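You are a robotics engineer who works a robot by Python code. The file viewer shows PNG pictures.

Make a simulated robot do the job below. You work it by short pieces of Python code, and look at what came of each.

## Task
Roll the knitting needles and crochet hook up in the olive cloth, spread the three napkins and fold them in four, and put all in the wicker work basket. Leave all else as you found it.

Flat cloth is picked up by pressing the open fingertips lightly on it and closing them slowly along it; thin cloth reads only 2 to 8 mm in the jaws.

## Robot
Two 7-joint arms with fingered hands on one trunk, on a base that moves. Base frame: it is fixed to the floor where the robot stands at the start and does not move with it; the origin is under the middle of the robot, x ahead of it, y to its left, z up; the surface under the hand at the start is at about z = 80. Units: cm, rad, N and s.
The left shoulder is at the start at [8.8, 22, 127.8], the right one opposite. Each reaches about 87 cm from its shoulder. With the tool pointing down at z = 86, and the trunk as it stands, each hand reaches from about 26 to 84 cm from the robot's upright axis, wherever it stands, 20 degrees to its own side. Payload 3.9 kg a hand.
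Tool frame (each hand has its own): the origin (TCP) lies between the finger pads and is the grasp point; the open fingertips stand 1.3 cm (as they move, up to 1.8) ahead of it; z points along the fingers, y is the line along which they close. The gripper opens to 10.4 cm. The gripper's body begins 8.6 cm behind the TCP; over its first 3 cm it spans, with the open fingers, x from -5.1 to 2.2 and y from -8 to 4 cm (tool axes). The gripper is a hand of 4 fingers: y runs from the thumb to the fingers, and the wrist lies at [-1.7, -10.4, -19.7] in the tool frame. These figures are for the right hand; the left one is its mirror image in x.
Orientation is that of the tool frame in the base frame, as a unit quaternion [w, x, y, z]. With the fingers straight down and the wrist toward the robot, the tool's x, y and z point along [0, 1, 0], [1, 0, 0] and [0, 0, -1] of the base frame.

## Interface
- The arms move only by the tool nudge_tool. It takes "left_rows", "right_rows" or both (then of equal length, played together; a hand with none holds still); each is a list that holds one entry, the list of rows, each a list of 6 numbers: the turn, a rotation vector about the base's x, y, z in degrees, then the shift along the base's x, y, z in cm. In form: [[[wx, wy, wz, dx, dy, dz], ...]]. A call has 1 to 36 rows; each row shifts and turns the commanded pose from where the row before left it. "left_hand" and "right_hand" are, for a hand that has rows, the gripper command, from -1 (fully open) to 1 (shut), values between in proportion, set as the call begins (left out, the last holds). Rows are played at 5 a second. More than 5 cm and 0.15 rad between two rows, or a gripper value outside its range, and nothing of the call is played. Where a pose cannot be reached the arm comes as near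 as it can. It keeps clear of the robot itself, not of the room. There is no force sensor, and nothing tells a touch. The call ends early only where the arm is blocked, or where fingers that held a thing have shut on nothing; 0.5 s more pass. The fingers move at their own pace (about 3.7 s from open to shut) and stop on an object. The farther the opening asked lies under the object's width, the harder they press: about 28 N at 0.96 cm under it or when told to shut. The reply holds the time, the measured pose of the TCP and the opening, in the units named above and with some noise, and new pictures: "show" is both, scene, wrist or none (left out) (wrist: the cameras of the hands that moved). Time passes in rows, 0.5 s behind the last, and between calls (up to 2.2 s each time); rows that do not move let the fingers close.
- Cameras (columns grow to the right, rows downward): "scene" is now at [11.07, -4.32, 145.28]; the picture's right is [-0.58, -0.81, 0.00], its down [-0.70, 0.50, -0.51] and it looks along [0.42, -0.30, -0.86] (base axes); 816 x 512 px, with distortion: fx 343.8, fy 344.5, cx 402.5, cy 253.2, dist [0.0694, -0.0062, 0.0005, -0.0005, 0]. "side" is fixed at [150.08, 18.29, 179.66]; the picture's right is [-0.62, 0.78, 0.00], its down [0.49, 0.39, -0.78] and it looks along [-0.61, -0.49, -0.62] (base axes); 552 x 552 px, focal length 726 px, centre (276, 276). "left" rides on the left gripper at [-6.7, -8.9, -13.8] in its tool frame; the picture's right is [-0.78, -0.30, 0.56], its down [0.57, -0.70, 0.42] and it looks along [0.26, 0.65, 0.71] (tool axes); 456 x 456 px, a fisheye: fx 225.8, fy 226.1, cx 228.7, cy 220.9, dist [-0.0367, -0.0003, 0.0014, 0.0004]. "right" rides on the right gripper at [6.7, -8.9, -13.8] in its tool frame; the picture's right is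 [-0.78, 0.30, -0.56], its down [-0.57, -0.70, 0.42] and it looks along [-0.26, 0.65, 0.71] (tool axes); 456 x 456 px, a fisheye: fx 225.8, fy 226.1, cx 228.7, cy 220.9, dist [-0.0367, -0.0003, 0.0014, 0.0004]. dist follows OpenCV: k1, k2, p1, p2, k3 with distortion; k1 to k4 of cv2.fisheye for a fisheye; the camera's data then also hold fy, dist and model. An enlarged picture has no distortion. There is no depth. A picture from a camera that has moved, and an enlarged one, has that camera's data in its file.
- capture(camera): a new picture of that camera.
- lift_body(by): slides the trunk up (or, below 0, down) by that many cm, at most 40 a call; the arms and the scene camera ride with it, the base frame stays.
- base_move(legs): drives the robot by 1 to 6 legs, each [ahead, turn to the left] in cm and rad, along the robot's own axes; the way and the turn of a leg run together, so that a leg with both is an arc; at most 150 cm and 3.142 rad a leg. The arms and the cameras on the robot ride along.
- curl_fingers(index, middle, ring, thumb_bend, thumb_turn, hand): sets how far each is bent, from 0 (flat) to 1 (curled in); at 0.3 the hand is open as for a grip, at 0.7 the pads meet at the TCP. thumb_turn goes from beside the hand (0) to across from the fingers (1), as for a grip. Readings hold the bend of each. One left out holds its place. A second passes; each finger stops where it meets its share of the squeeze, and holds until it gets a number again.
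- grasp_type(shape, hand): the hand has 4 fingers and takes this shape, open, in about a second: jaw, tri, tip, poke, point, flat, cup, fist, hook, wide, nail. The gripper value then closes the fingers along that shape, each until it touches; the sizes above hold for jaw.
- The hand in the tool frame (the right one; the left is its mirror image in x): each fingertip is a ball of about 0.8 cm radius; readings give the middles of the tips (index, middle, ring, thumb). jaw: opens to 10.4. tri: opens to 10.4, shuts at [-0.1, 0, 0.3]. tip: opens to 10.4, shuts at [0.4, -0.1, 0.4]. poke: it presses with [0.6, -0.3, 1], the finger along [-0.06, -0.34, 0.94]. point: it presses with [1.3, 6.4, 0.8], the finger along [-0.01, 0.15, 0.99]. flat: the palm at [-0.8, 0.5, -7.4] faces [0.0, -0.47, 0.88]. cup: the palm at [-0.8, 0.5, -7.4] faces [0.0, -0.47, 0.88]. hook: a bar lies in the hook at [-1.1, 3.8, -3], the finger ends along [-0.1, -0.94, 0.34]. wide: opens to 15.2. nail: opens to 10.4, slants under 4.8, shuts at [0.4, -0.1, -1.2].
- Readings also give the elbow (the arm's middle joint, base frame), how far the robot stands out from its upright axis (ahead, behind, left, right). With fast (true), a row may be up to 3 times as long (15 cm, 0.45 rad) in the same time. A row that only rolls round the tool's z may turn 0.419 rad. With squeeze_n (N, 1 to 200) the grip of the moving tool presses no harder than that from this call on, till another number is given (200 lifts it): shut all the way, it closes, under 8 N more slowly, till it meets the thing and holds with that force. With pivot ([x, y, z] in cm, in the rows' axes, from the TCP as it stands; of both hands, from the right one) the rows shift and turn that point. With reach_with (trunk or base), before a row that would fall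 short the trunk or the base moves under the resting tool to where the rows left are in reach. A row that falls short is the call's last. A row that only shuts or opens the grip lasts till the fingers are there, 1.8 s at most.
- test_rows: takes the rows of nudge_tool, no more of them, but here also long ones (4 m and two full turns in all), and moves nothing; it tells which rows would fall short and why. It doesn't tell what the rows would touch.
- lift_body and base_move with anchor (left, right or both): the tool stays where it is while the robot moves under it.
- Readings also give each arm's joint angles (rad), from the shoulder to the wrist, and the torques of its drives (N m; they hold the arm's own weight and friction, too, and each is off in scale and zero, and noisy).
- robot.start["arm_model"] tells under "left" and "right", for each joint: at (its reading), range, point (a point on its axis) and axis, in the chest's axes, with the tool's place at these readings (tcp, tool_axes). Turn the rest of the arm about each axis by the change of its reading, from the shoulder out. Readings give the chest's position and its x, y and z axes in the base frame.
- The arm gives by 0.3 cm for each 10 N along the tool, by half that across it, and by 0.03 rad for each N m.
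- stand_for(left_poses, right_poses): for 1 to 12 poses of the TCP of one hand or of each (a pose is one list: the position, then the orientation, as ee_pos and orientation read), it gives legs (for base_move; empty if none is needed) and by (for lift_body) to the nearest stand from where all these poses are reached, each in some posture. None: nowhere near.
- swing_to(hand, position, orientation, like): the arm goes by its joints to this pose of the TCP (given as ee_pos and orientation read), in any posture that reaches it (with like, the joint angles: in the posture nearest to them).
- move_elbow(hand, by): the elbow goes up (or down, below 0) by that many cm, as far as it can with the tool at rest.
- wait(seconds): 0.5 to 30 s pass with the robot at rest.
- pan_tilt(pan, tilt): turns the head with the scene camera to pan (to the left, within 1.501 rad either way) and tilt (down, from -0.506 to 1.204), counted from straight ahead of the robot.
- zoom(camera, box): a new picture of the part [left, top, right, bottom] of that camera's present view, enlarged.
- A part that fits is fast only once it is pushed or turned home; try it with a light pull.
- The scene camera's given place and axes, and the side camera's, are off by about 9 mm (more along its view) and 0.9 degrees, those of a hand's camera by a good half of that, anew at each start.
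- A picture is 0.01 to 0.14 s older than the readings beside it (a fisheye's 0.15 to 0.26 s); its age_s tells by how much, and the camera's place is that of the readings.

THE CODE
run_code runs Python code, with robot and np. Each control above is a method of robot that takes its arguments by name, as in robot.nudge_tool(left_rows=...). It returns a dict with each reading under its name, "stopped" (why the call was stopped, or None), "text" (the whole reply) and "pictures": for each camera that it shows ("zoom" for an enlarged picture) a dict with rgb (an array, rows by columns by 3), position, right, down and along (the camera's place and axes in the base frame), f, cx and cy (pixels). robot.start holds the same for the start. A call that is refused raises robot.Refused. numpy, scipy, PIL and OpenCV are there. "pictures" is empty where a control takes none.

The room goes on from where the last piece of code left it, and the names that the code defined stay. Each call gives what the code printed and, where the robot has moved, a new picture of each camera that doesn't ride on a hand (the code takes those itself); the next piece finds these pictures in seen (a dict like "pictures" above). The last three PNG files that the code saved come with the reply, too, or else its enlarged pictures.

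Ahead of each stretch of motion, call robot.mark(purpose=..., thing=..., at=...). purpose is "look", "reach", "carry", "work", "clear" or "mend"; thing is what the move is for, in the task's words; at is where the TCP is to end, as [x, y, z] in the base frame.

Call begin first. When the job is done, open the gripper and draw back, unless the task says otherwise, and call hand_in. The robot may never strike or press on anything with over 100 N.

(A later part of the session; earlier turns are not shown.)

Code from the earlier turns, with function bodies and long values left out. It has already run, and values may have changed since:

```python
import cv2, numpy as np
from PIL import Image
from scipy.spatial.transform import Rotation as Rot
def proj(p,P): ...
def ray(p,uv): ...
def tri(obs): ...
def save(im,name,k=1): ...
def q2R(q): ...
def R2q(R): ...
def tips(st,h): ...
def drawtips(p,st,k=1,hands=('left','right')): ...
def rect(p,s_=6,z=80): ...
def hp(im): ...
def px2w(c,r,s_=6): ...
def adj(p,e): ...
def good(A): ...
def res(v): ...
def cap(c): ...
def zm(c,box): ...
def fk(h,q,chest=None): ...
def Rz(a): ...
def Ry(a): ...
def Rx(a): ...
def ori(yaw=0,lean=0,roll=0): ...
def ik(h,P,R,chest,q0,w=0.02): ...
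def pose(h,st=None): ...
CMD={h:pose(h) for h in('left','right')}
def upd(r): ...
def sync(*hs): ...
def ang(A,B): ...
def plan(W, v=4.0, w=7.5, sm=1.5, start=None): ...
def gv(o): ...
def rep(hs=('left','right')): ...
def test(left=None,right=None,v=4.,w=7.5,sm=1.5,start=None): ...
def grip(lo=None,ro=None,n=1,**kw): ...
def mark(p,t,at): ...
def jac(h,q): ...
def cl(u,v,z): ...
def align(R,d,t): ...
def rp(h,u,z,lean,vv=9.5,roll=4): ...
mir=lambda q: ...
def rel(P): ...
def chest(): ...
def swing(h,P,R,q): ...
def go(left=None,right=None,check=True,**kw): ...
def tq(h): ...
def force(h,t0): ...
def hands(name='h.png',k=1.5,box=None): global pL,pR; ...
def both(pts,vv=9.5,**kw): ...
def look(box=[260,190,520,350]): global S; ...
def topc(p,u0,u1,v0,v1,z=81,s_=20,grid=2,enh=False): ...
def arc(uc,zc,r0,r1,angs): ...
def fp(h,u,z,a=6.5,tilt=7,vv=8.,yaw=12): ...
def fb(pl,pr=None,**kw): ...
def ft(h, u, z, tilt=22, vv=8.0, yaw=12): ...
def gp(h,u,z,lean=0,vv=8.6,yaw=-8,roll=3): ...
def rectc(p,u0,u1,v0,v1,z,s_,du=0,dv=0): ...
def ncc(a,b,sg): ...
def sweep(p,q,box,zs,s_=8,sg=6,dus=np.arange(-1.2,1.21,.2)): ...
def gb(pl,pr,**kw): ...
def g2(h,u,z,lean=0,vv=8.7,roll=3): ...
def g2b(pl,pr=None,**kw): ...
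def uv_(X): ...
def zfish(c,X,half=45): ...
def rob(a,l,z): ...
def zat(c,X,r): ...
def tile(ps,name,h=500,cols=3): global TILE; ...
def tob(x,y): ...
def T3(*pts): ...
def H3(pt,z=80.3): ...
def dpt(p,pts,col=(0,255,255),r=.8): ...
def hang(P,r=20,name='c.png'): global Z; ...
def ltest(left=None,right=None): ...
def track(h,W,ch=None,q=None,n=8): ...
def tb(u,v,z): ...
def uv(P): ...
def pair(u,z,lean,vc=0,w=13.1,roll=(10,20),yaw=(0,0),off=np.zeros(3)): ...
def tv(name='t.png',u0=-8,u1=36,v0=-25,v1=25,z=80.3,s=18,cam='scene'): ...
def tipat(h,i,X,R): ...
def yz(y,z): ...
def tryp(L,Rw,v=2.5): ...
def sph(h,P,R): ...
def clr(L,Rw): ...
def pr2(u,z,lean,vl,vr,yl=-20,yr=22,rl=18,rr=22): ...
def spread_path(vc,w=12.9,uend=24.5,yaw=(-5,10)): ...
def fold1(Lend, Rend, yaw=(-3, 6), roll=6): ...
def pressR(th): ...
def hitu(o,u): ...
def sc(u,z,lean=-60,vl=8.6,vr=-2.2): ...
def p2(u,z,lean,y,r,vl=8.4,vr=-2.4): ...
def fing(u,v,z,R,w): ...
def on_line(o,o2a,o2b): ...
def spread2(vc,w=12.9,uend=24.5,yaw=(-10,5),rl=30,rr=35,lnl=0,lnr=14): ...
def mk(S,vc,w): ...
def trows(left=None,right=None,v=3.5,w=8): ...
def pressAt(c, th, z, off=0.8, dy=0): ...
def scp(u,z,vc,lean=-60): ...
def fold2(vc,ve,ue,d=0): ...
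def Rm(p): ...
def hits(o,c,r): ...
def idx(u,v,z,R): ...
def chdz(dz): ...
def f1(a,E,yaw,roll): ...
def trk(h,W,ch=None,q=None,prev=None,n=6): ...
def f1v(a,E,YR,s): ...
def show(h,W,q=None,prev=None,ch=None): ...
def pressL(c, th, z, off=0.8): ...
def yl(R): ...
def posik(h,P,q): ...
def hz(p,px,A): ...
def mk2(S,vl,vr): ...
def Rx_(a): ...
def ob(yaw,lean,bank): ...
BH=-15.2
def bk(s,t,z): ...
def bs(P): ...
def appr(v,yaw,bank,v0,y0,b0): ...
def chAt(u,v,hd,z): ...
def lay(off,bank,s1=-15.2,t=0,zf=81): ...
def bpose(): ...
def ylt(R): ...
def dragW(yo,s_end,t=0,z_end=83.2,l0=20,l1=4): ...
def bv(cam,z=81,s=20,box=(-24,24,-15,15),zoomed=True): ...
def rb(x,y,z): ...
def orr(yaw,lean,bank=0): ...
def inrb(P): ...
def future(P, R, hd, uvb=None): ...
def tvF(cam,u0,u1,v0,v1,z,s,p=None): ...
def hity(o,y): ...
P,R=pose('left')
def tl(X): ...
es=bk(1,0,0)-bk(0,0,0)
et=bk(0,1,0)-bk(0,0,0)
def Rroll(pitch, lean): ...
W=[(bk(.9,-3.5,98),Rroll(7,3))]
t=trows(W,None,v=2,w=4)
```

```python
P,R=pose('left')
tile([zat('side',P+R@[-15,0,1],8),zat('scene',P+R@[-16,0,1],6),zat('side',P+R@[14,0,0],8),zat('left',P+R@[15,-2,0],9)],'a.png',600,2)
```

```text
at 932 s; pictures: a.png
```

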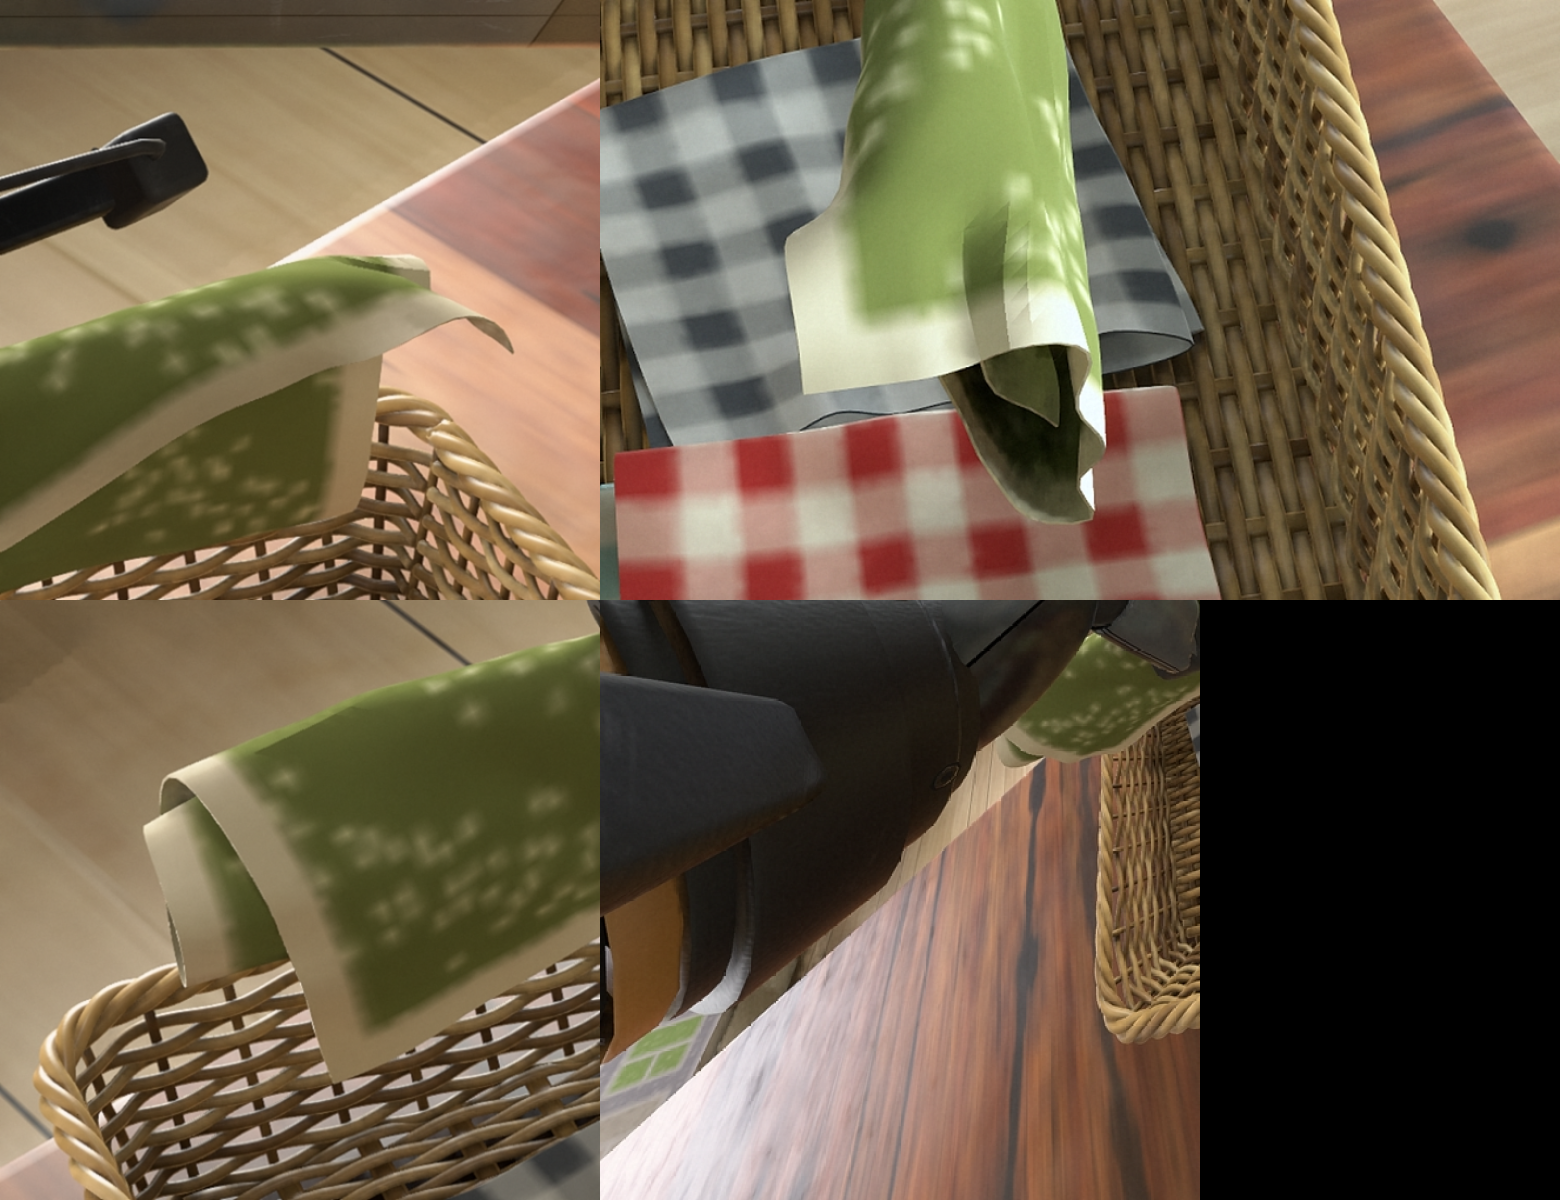

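```python
X,e=T3((513,352),(803,393));print('near flap corner',bs(X).round(1),e)
def hitt(o,t):
    p,px=o;d=ray(p,px);k=(t-bs(p['position'])[1])/(d@et);return bs(p['position']+k*d).round(1)
for n,px in(('far tube top',(144,826)),('far tube bottom',(185,987)),('far flap corner',(333,1082)),('near inner bottom',(355,510)),('near top',(428,262))):
    print(n,[hitt(tob(*px),t) for t in(-5,-3.5,-1,1)])
```

```text
near flap corner [-17.3   2.   99.7] [0.0, 0.0]
far tube top [array([18. , -5. , 99.3]), array([ 18.3,  -3.5, 100.5]), array([ 18.7,  -1. , 102.6]), array([ 19. ,   1. , 104.3])]
far tube bottom [array([17.9, -5. , 93.6]), array([18.2, -3.5, 95. ]), array([18.6, -1. , 97.2]), array([18.9,  1. , 99. ])]
far flap corner [array([14.7, -5. , 88.6]), array([15. , -3.5, 90. ]), array([15.5, -1. , 92.4]), array([15.9,  1. , 94.2])]
near inner bottom [array([-16.2,  -5. ,  89.8]), array([-15.4,  -3.5,  91.2]), array([-14.1,  -1. ,  93.5]), array([-13.1,   1. ,  95.4])]
near top [array([-18.7,  -5. ,  97.6]), array([-17.8,  -3.5,  98.9]), array([-16.5,  -1. , 101. ]), array([-15.4,   1. , 102.7])]
at 932 s; pictures: none, as the robot has not moved
```

```python
r=upd(robot.lift_body(by=-9));print(r['stopped']);sync('left','right');rep(('left',));print(bs(pose('left')[0]))
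W=[(bk(.9,-2.3,86.6),Rroll(5.5,7)),(bk(.9,-.4,84.3),Rroll(4,11))]
t=trows(W,None,v=.8,w=3);print(t);assert 'every row' in t
go(left=W,v=.8,w=3,post=1)
tile([cap('left'),zat('side',bk(0,0,85),21),zat('scene',bk(0,0,85),14)],'a.png',620,2)
```

```text
None
left [ 83.85 -57.86  89.1 ] err [0. 0. 0.] 0.0 gap 0.0 lowtip 87.85 q [ 0.84  0.89  0.1   0.6   1.25 -1.55 -1.17] elb [ 61.12 -31.3  109.9 ]
[ 0.89 -3.49 89.1 ]
every row is in reach

left [ 84.99 -55.07  84.32] err [-0.02 -0.07  0.02] 0.5 gap 0.0 lowtip 82.97 q [ 0.73  0.89  0.21  0.53  1.35 -1.49 -1.38] elb [ 61.31 -29.21 108.09]
at 937 s; pictures: scene, side, a.png
```

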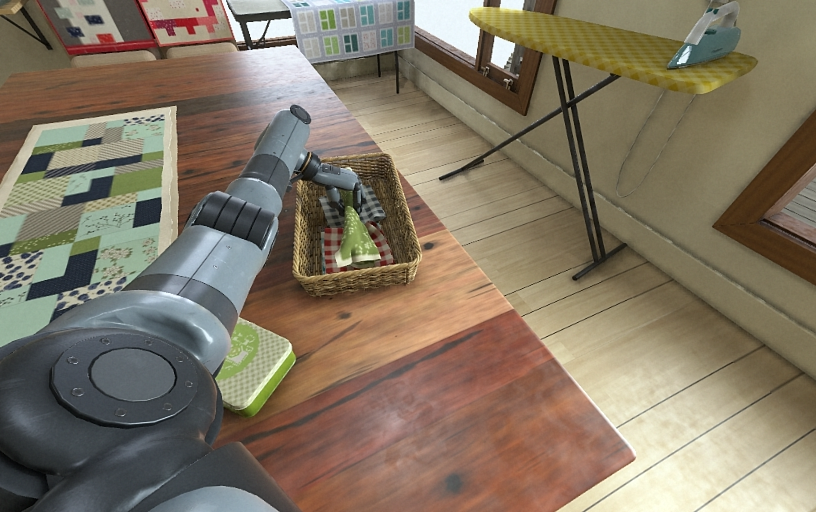

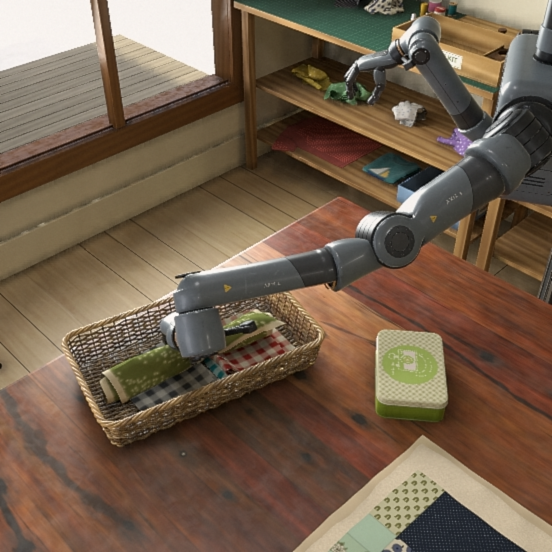

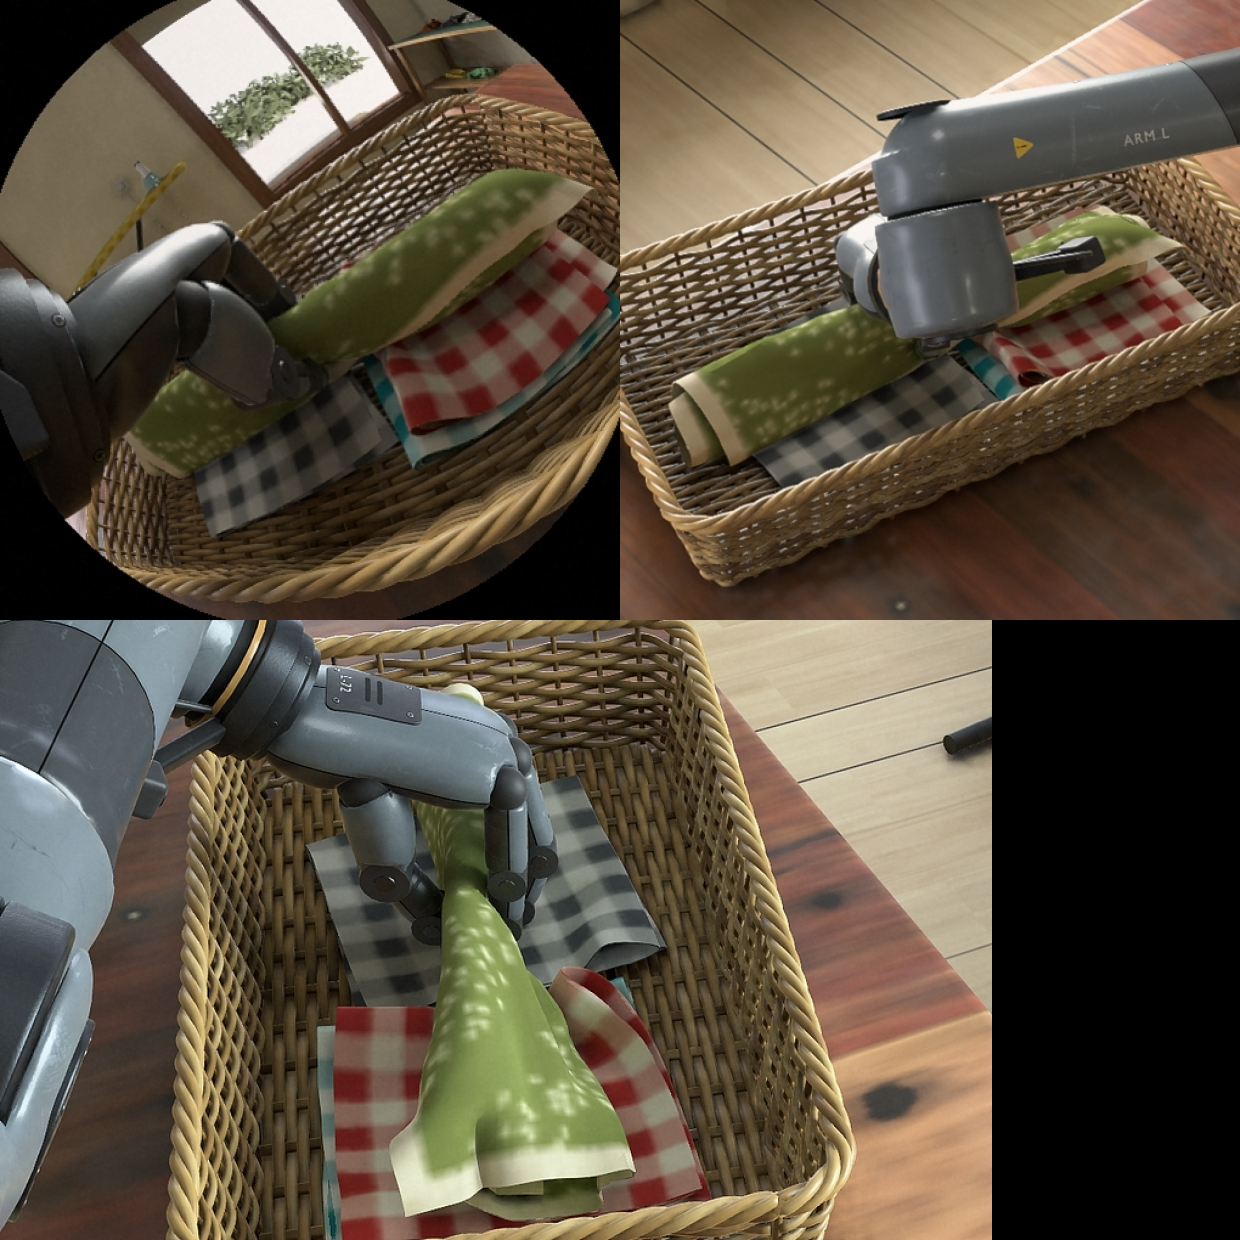

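```python
mark('clear','roll of needles',bk(0,0,94))
go(left=[(bk(.9,-.4,84.9),Rroll(3,8))],lo=8,v=.1,w=.5,post=9,quiet=True)
go(left=[(bk(.7,-.4,88),Rroll(2,6)),(bk(-1,0,95),Rroll(0,4))],v=[1,2],w=3,post=1)
tile([cap('left'),zat('side',bk(0,0,85),21),zat('scene',bk(0,0,85),14)],'a.png',620,2)
```

```text
left [ 83.37 -53.95  94.92] err [-0.02 -0.03 -0.08] 0.3 gap 7.8 lowtip 93.51 q [ 0.5   0.94  0.3   1.17  1.31 -1.63 -0.97] elb [ 61.59 -23.71 105.39]
at 943 s; pictures: scene, side, a.png
```

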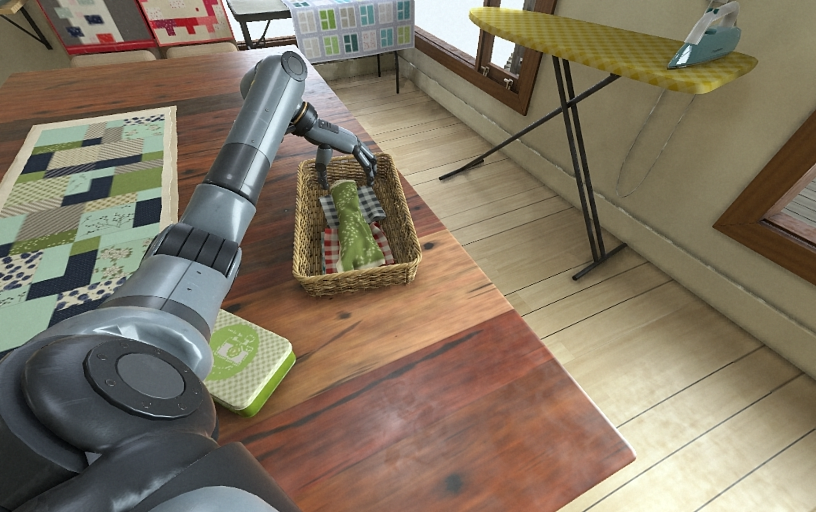

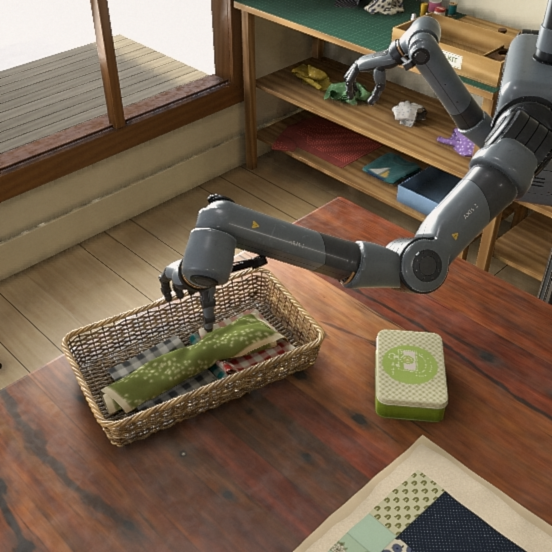

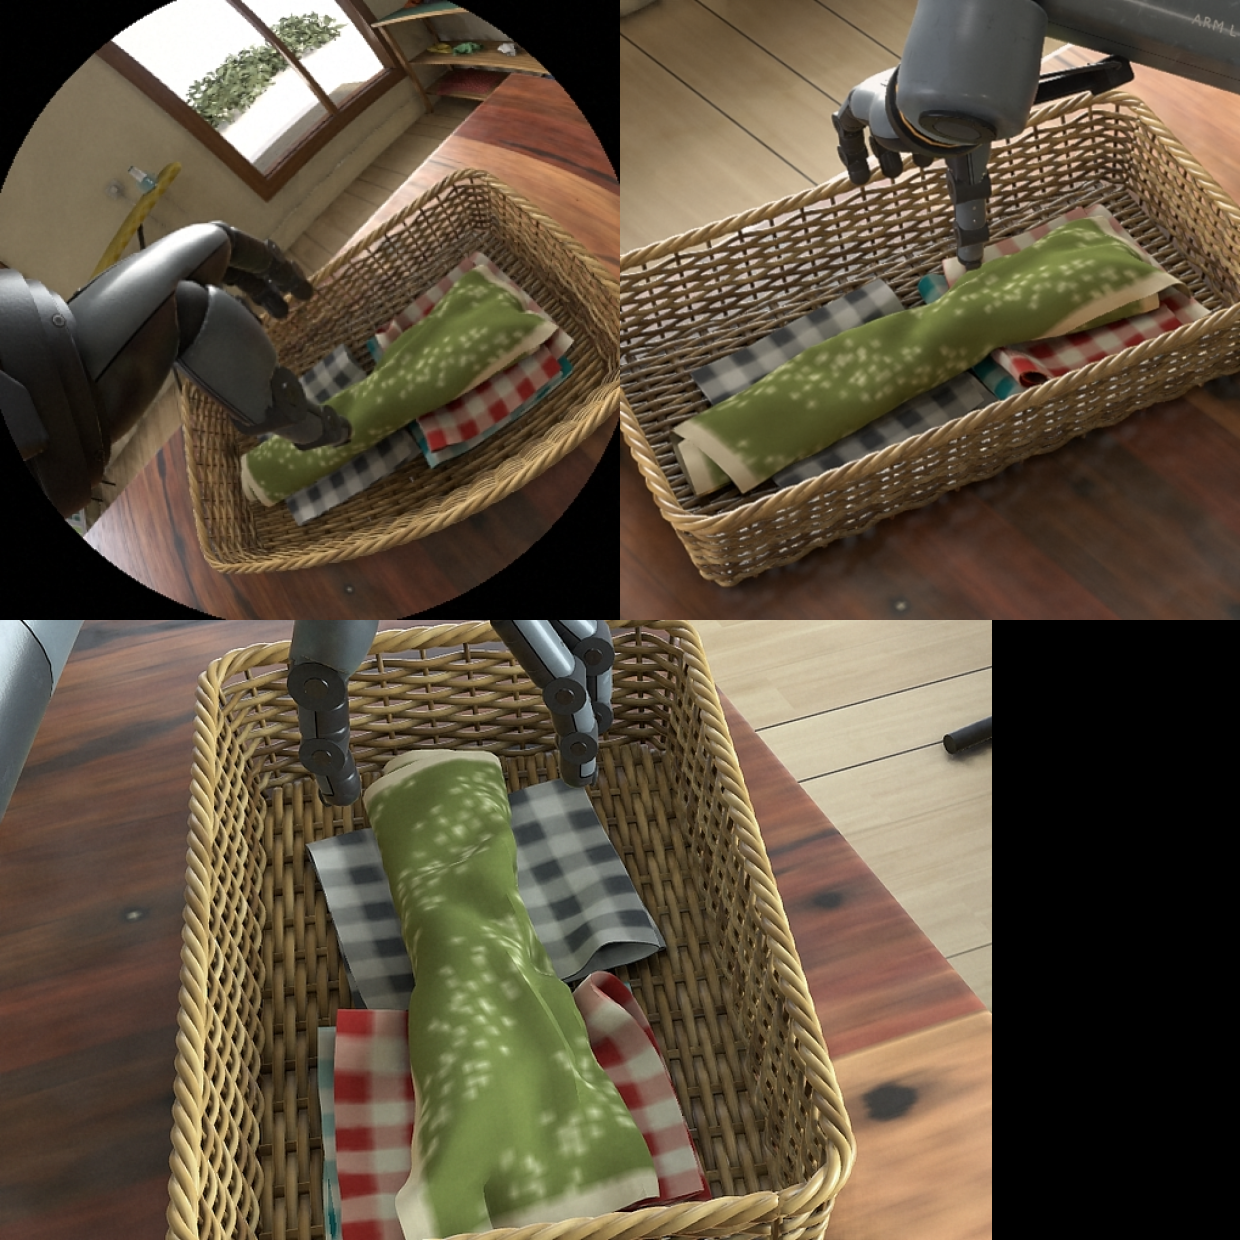

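```python
C=bk(-4,-5,84)
tile([zat('scene',C,5),zat('side',C,7),zat('left',C,7),zat('scene',bk(-14,0,83),7)],'a.png',560,2)
tile([zat('side',bk(16,2,83),7),zat('side',bk(-14,2,83),8),zat('left',bk(-14,1,83),9)],'b.png',520,3)
```

```text
at 943 s; pictures: a.png, b.png
```

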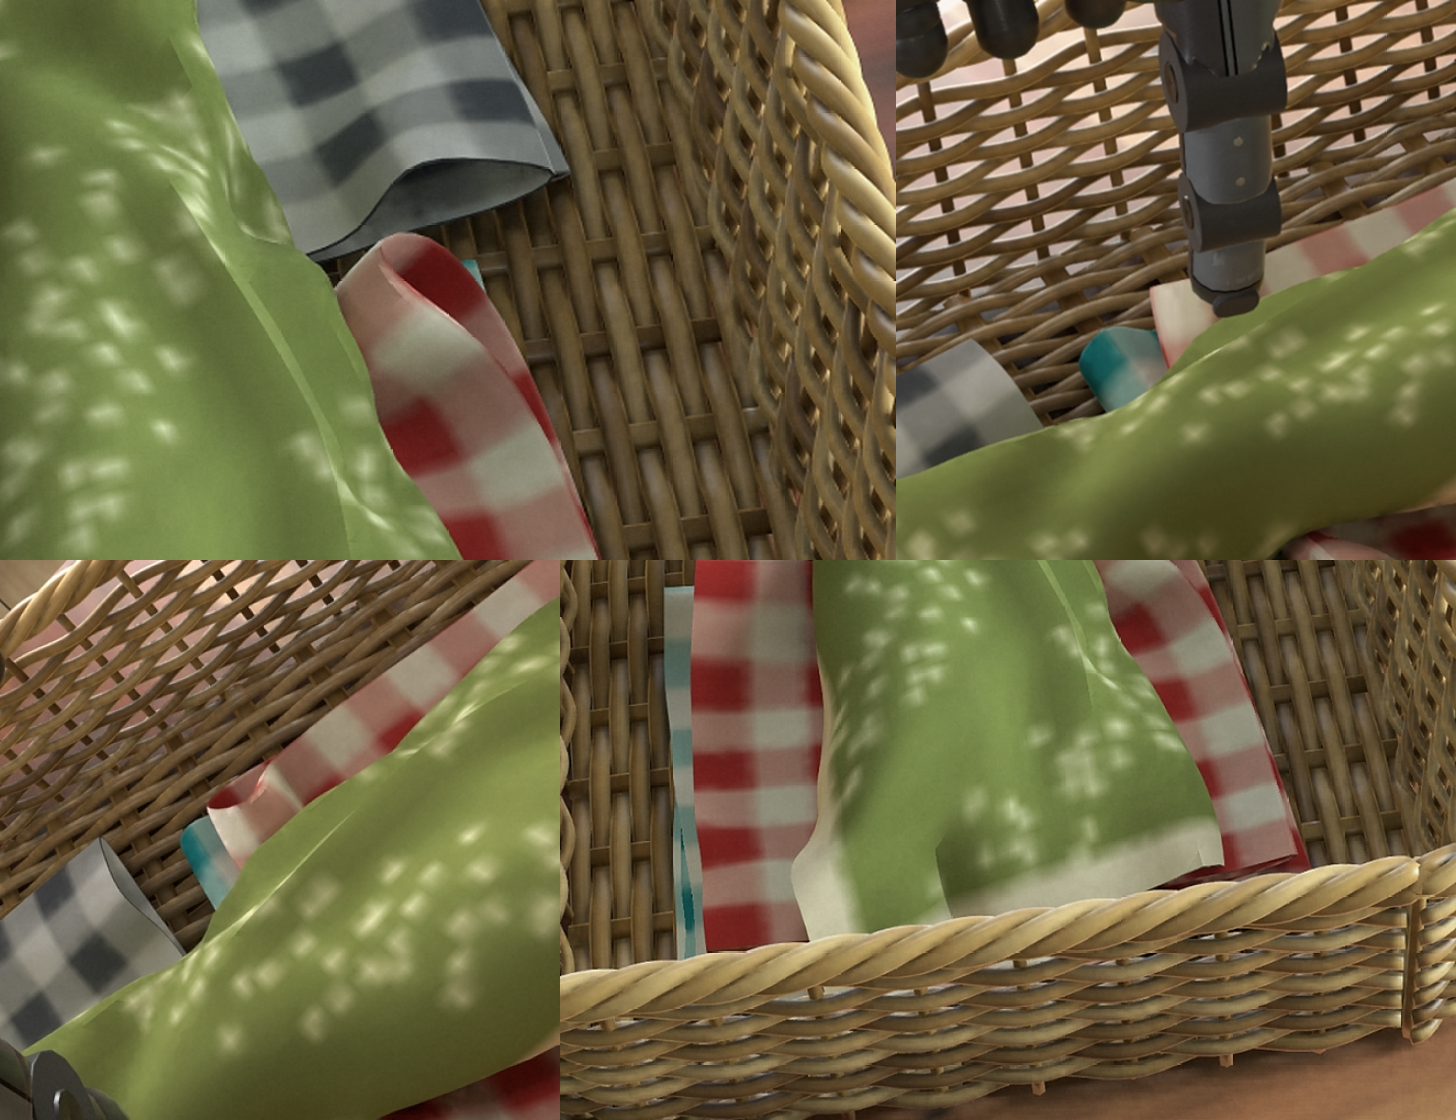

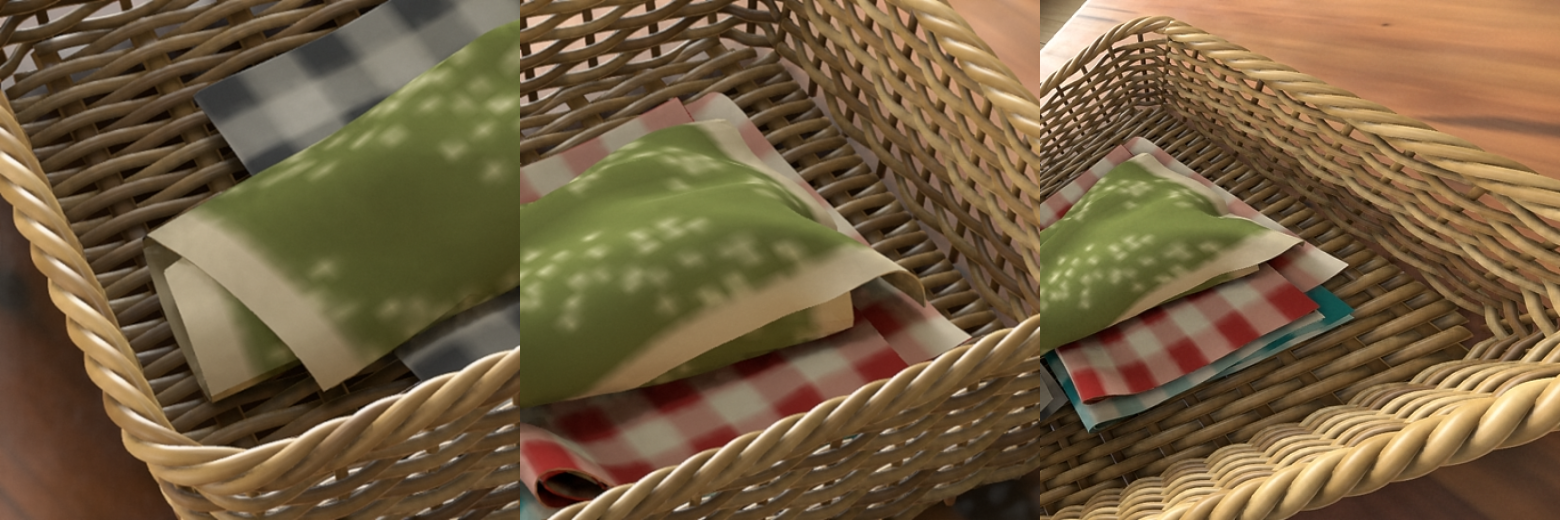

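```python
tile([zat('scene',C,5),zat('side',C,7),zat('left',C,7)],'c.png',560,2)
X,e=T3((410,236),(1152,287),(208,805));print(bs(X).round(1),e)
X,e=T3((410,236),(208,805));print(bs(X).round(1),e)
X,e=T3((478,262),(1105,330),(200,818));print('teal',bs(X).round(1),e)
Image.fromarray(np.hstack([bv('scene',z=82.3),bv('left',z=82.3,zoomed=False),bv('side',z=82.3)])).save('t.png')
```

```text
[-3.3 -4.8 84.9] [0.43, 0.37, 0.7]
[-3.8 -4.7 85.5] [0.47, 0.47]
teal [-2.4 -5.9 83. ] [0.3, 0.45, 0.65]
at 943 s; pictures: c.png, t.png
```

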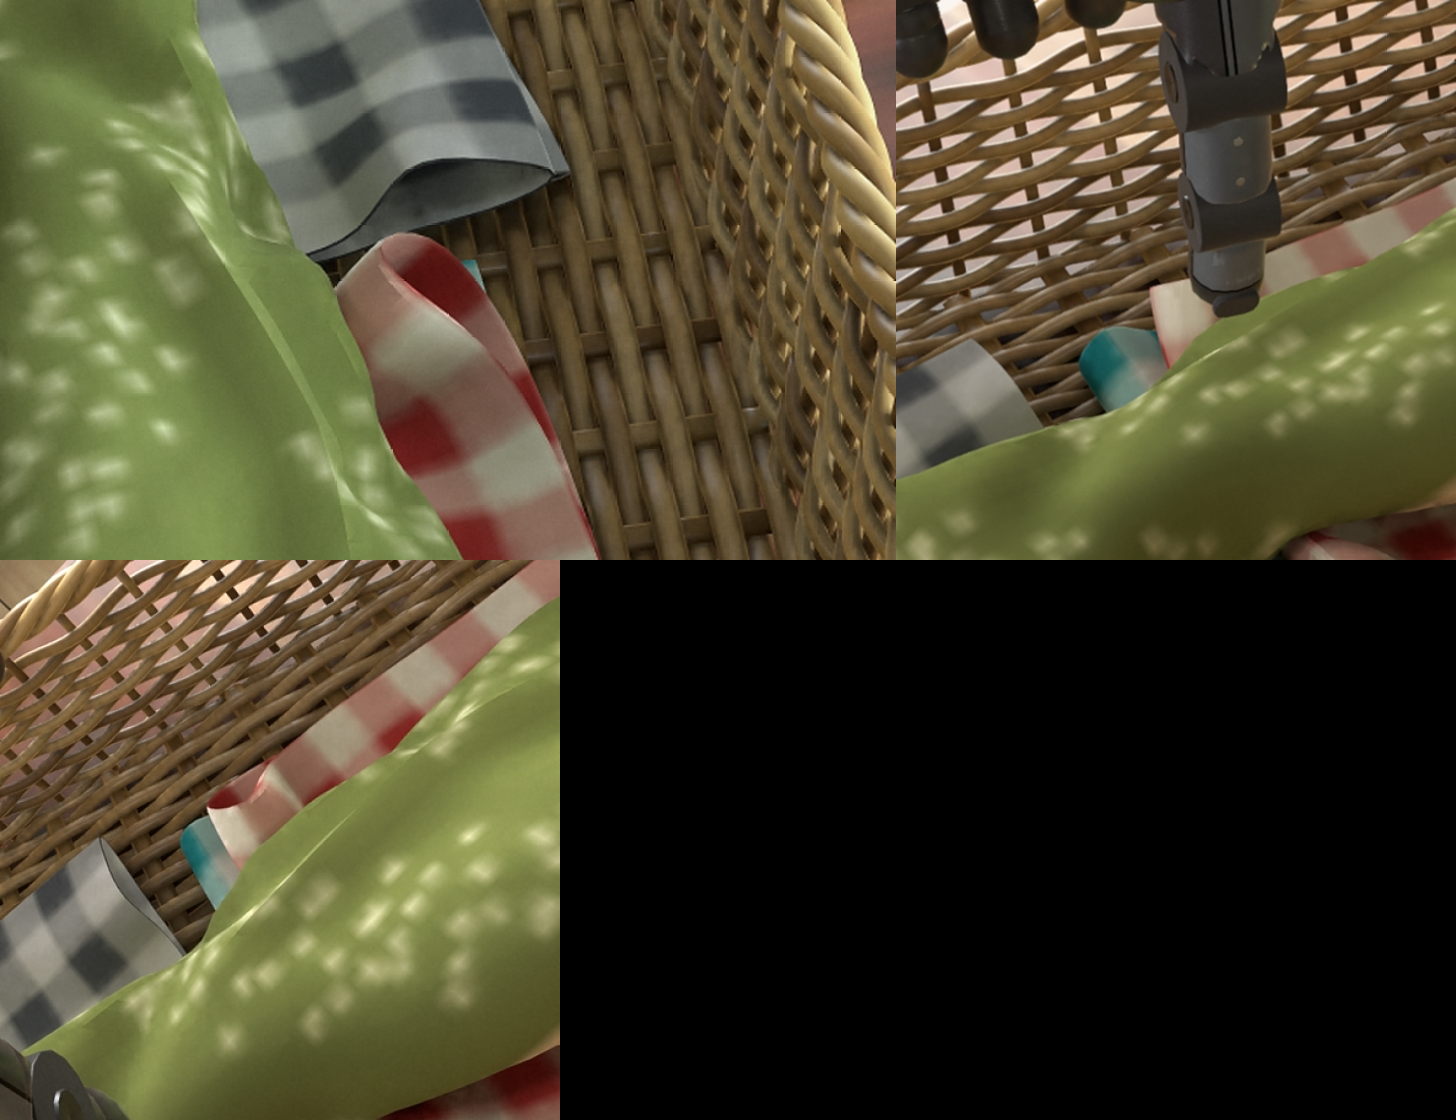

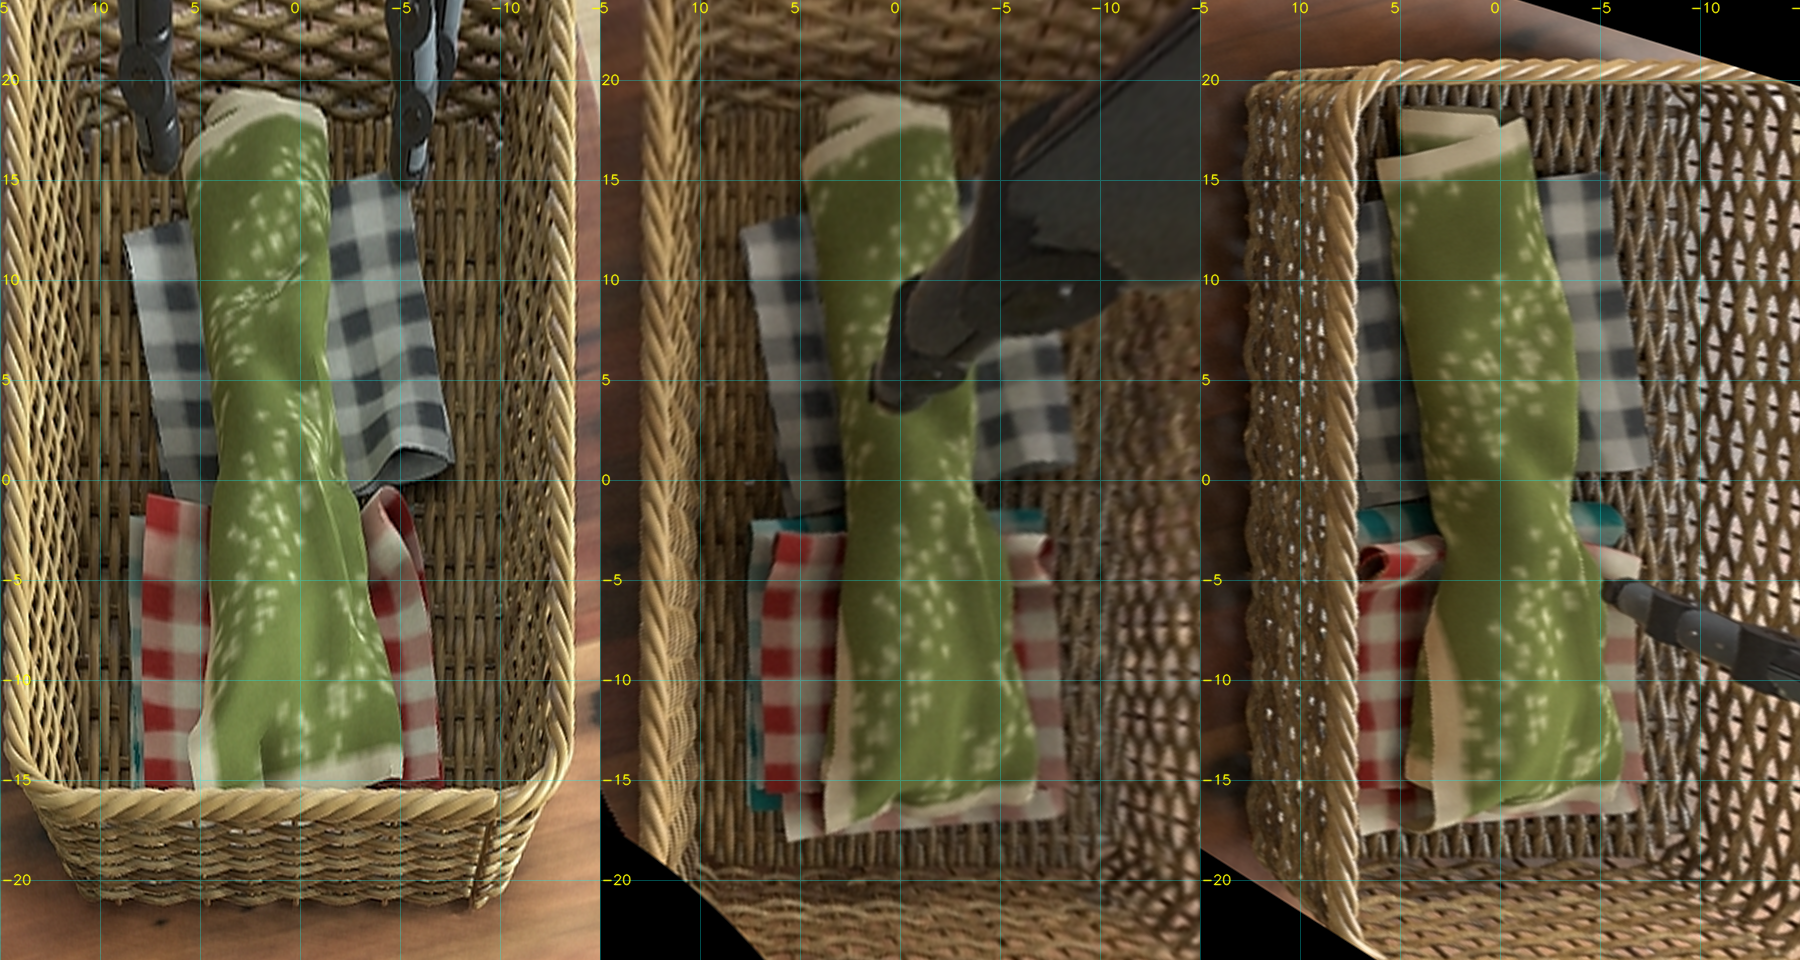

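```python
mark('clear','work basket',rb(40,40,106))
r=upd(robot.lift_body(by=9));sync('left','right')
W=[(rb(38,42,105),orr(-25,-3,-3))]
print(trows(W,None,v=3.5,w=6))
go(left=W,right=[CMD['right']],lo=10.4,ro=10.4,v=3,w=6,post=4)
r=upd(robot.pan_tilt(pan=1.0,tilt=0.95))
tile([cap('left'),cap('right'),zat('side',bk(0,0,84),24),zat('scene',bk(0,0,84),17)],'a.png',620,2)
```

```text
every row is in reach

left [ 64.91 -40.56 105.06] err [0.   0.01 0.06] 0.3 gap 9.75 lowtip 103.84 q [-0.28  0.6   0.69  2.35  1.25 -1.66 -0.32] elb [ 49.99  -6.58 104.39]
right [  0.04 -73.86 106.98] err [-0.08  0.05  0.08] 0.0 gap 10.29 lowtip 104.98 q [-0.02  0.26  0.08  2.51  0.2  -1.66  0.19] elb [-12.7  -38.8   98.79]
at 951 s; pictures: scene, side, a.png
```

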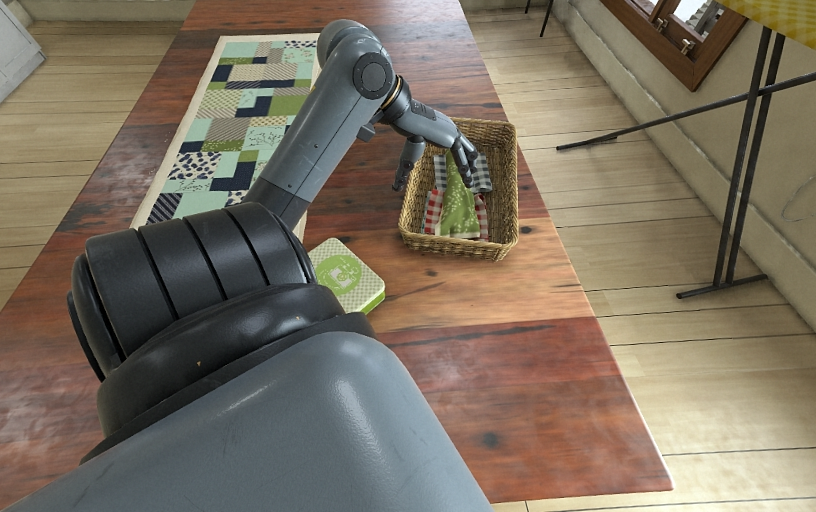

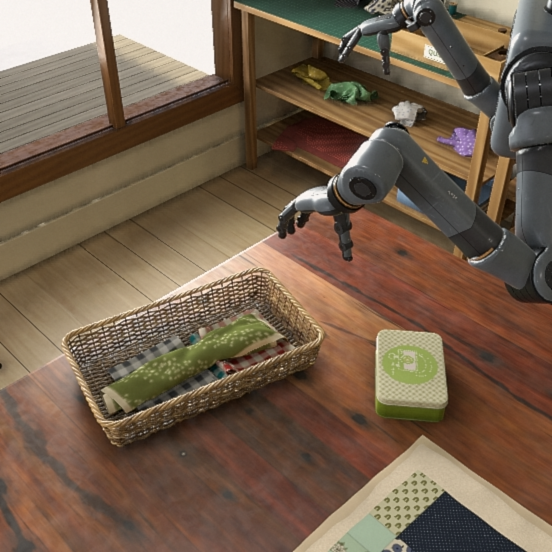

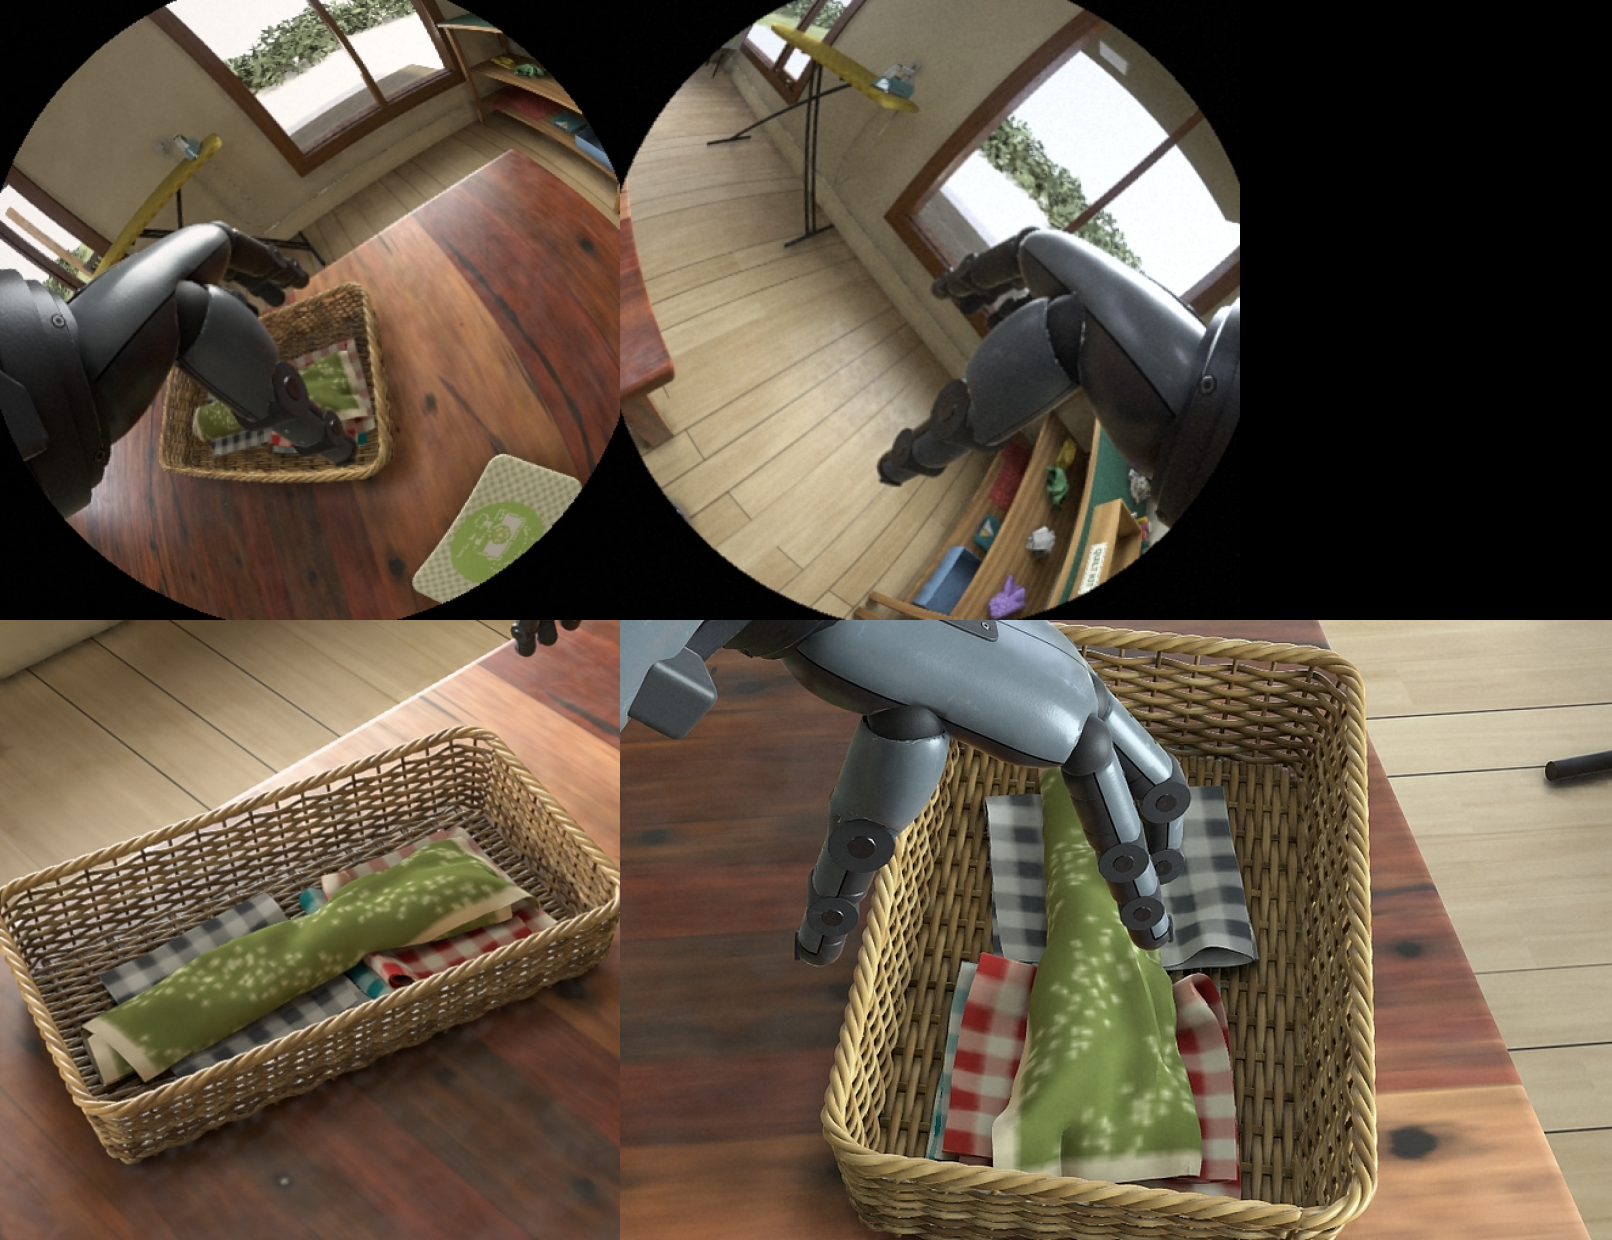

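```python
mark('clear','work basket',tb(2,44,105))
r=upd(robot.base_move(legs=[[-30,1.1]]));print(r['stopped'],bpose());sync('left','right')
r=upd(robot.pan_tilt(pan=0.0,tilt=0.85))
tile([zat('scene',tb(25,20,80),24),cap('left'),zat('side',bk(0,0,84),24),cap('right')],'a.png',620,2)
s0=robot.start['pictures']['side']['rgb'];s1=cap('side')['rgb']
save(np.hstack([s0,s1]),'b.png',1.4)
```

```text
None [-36.4    2.39   0.  ]
at 961 s; pictures: scene, side, a.png, b.png
```

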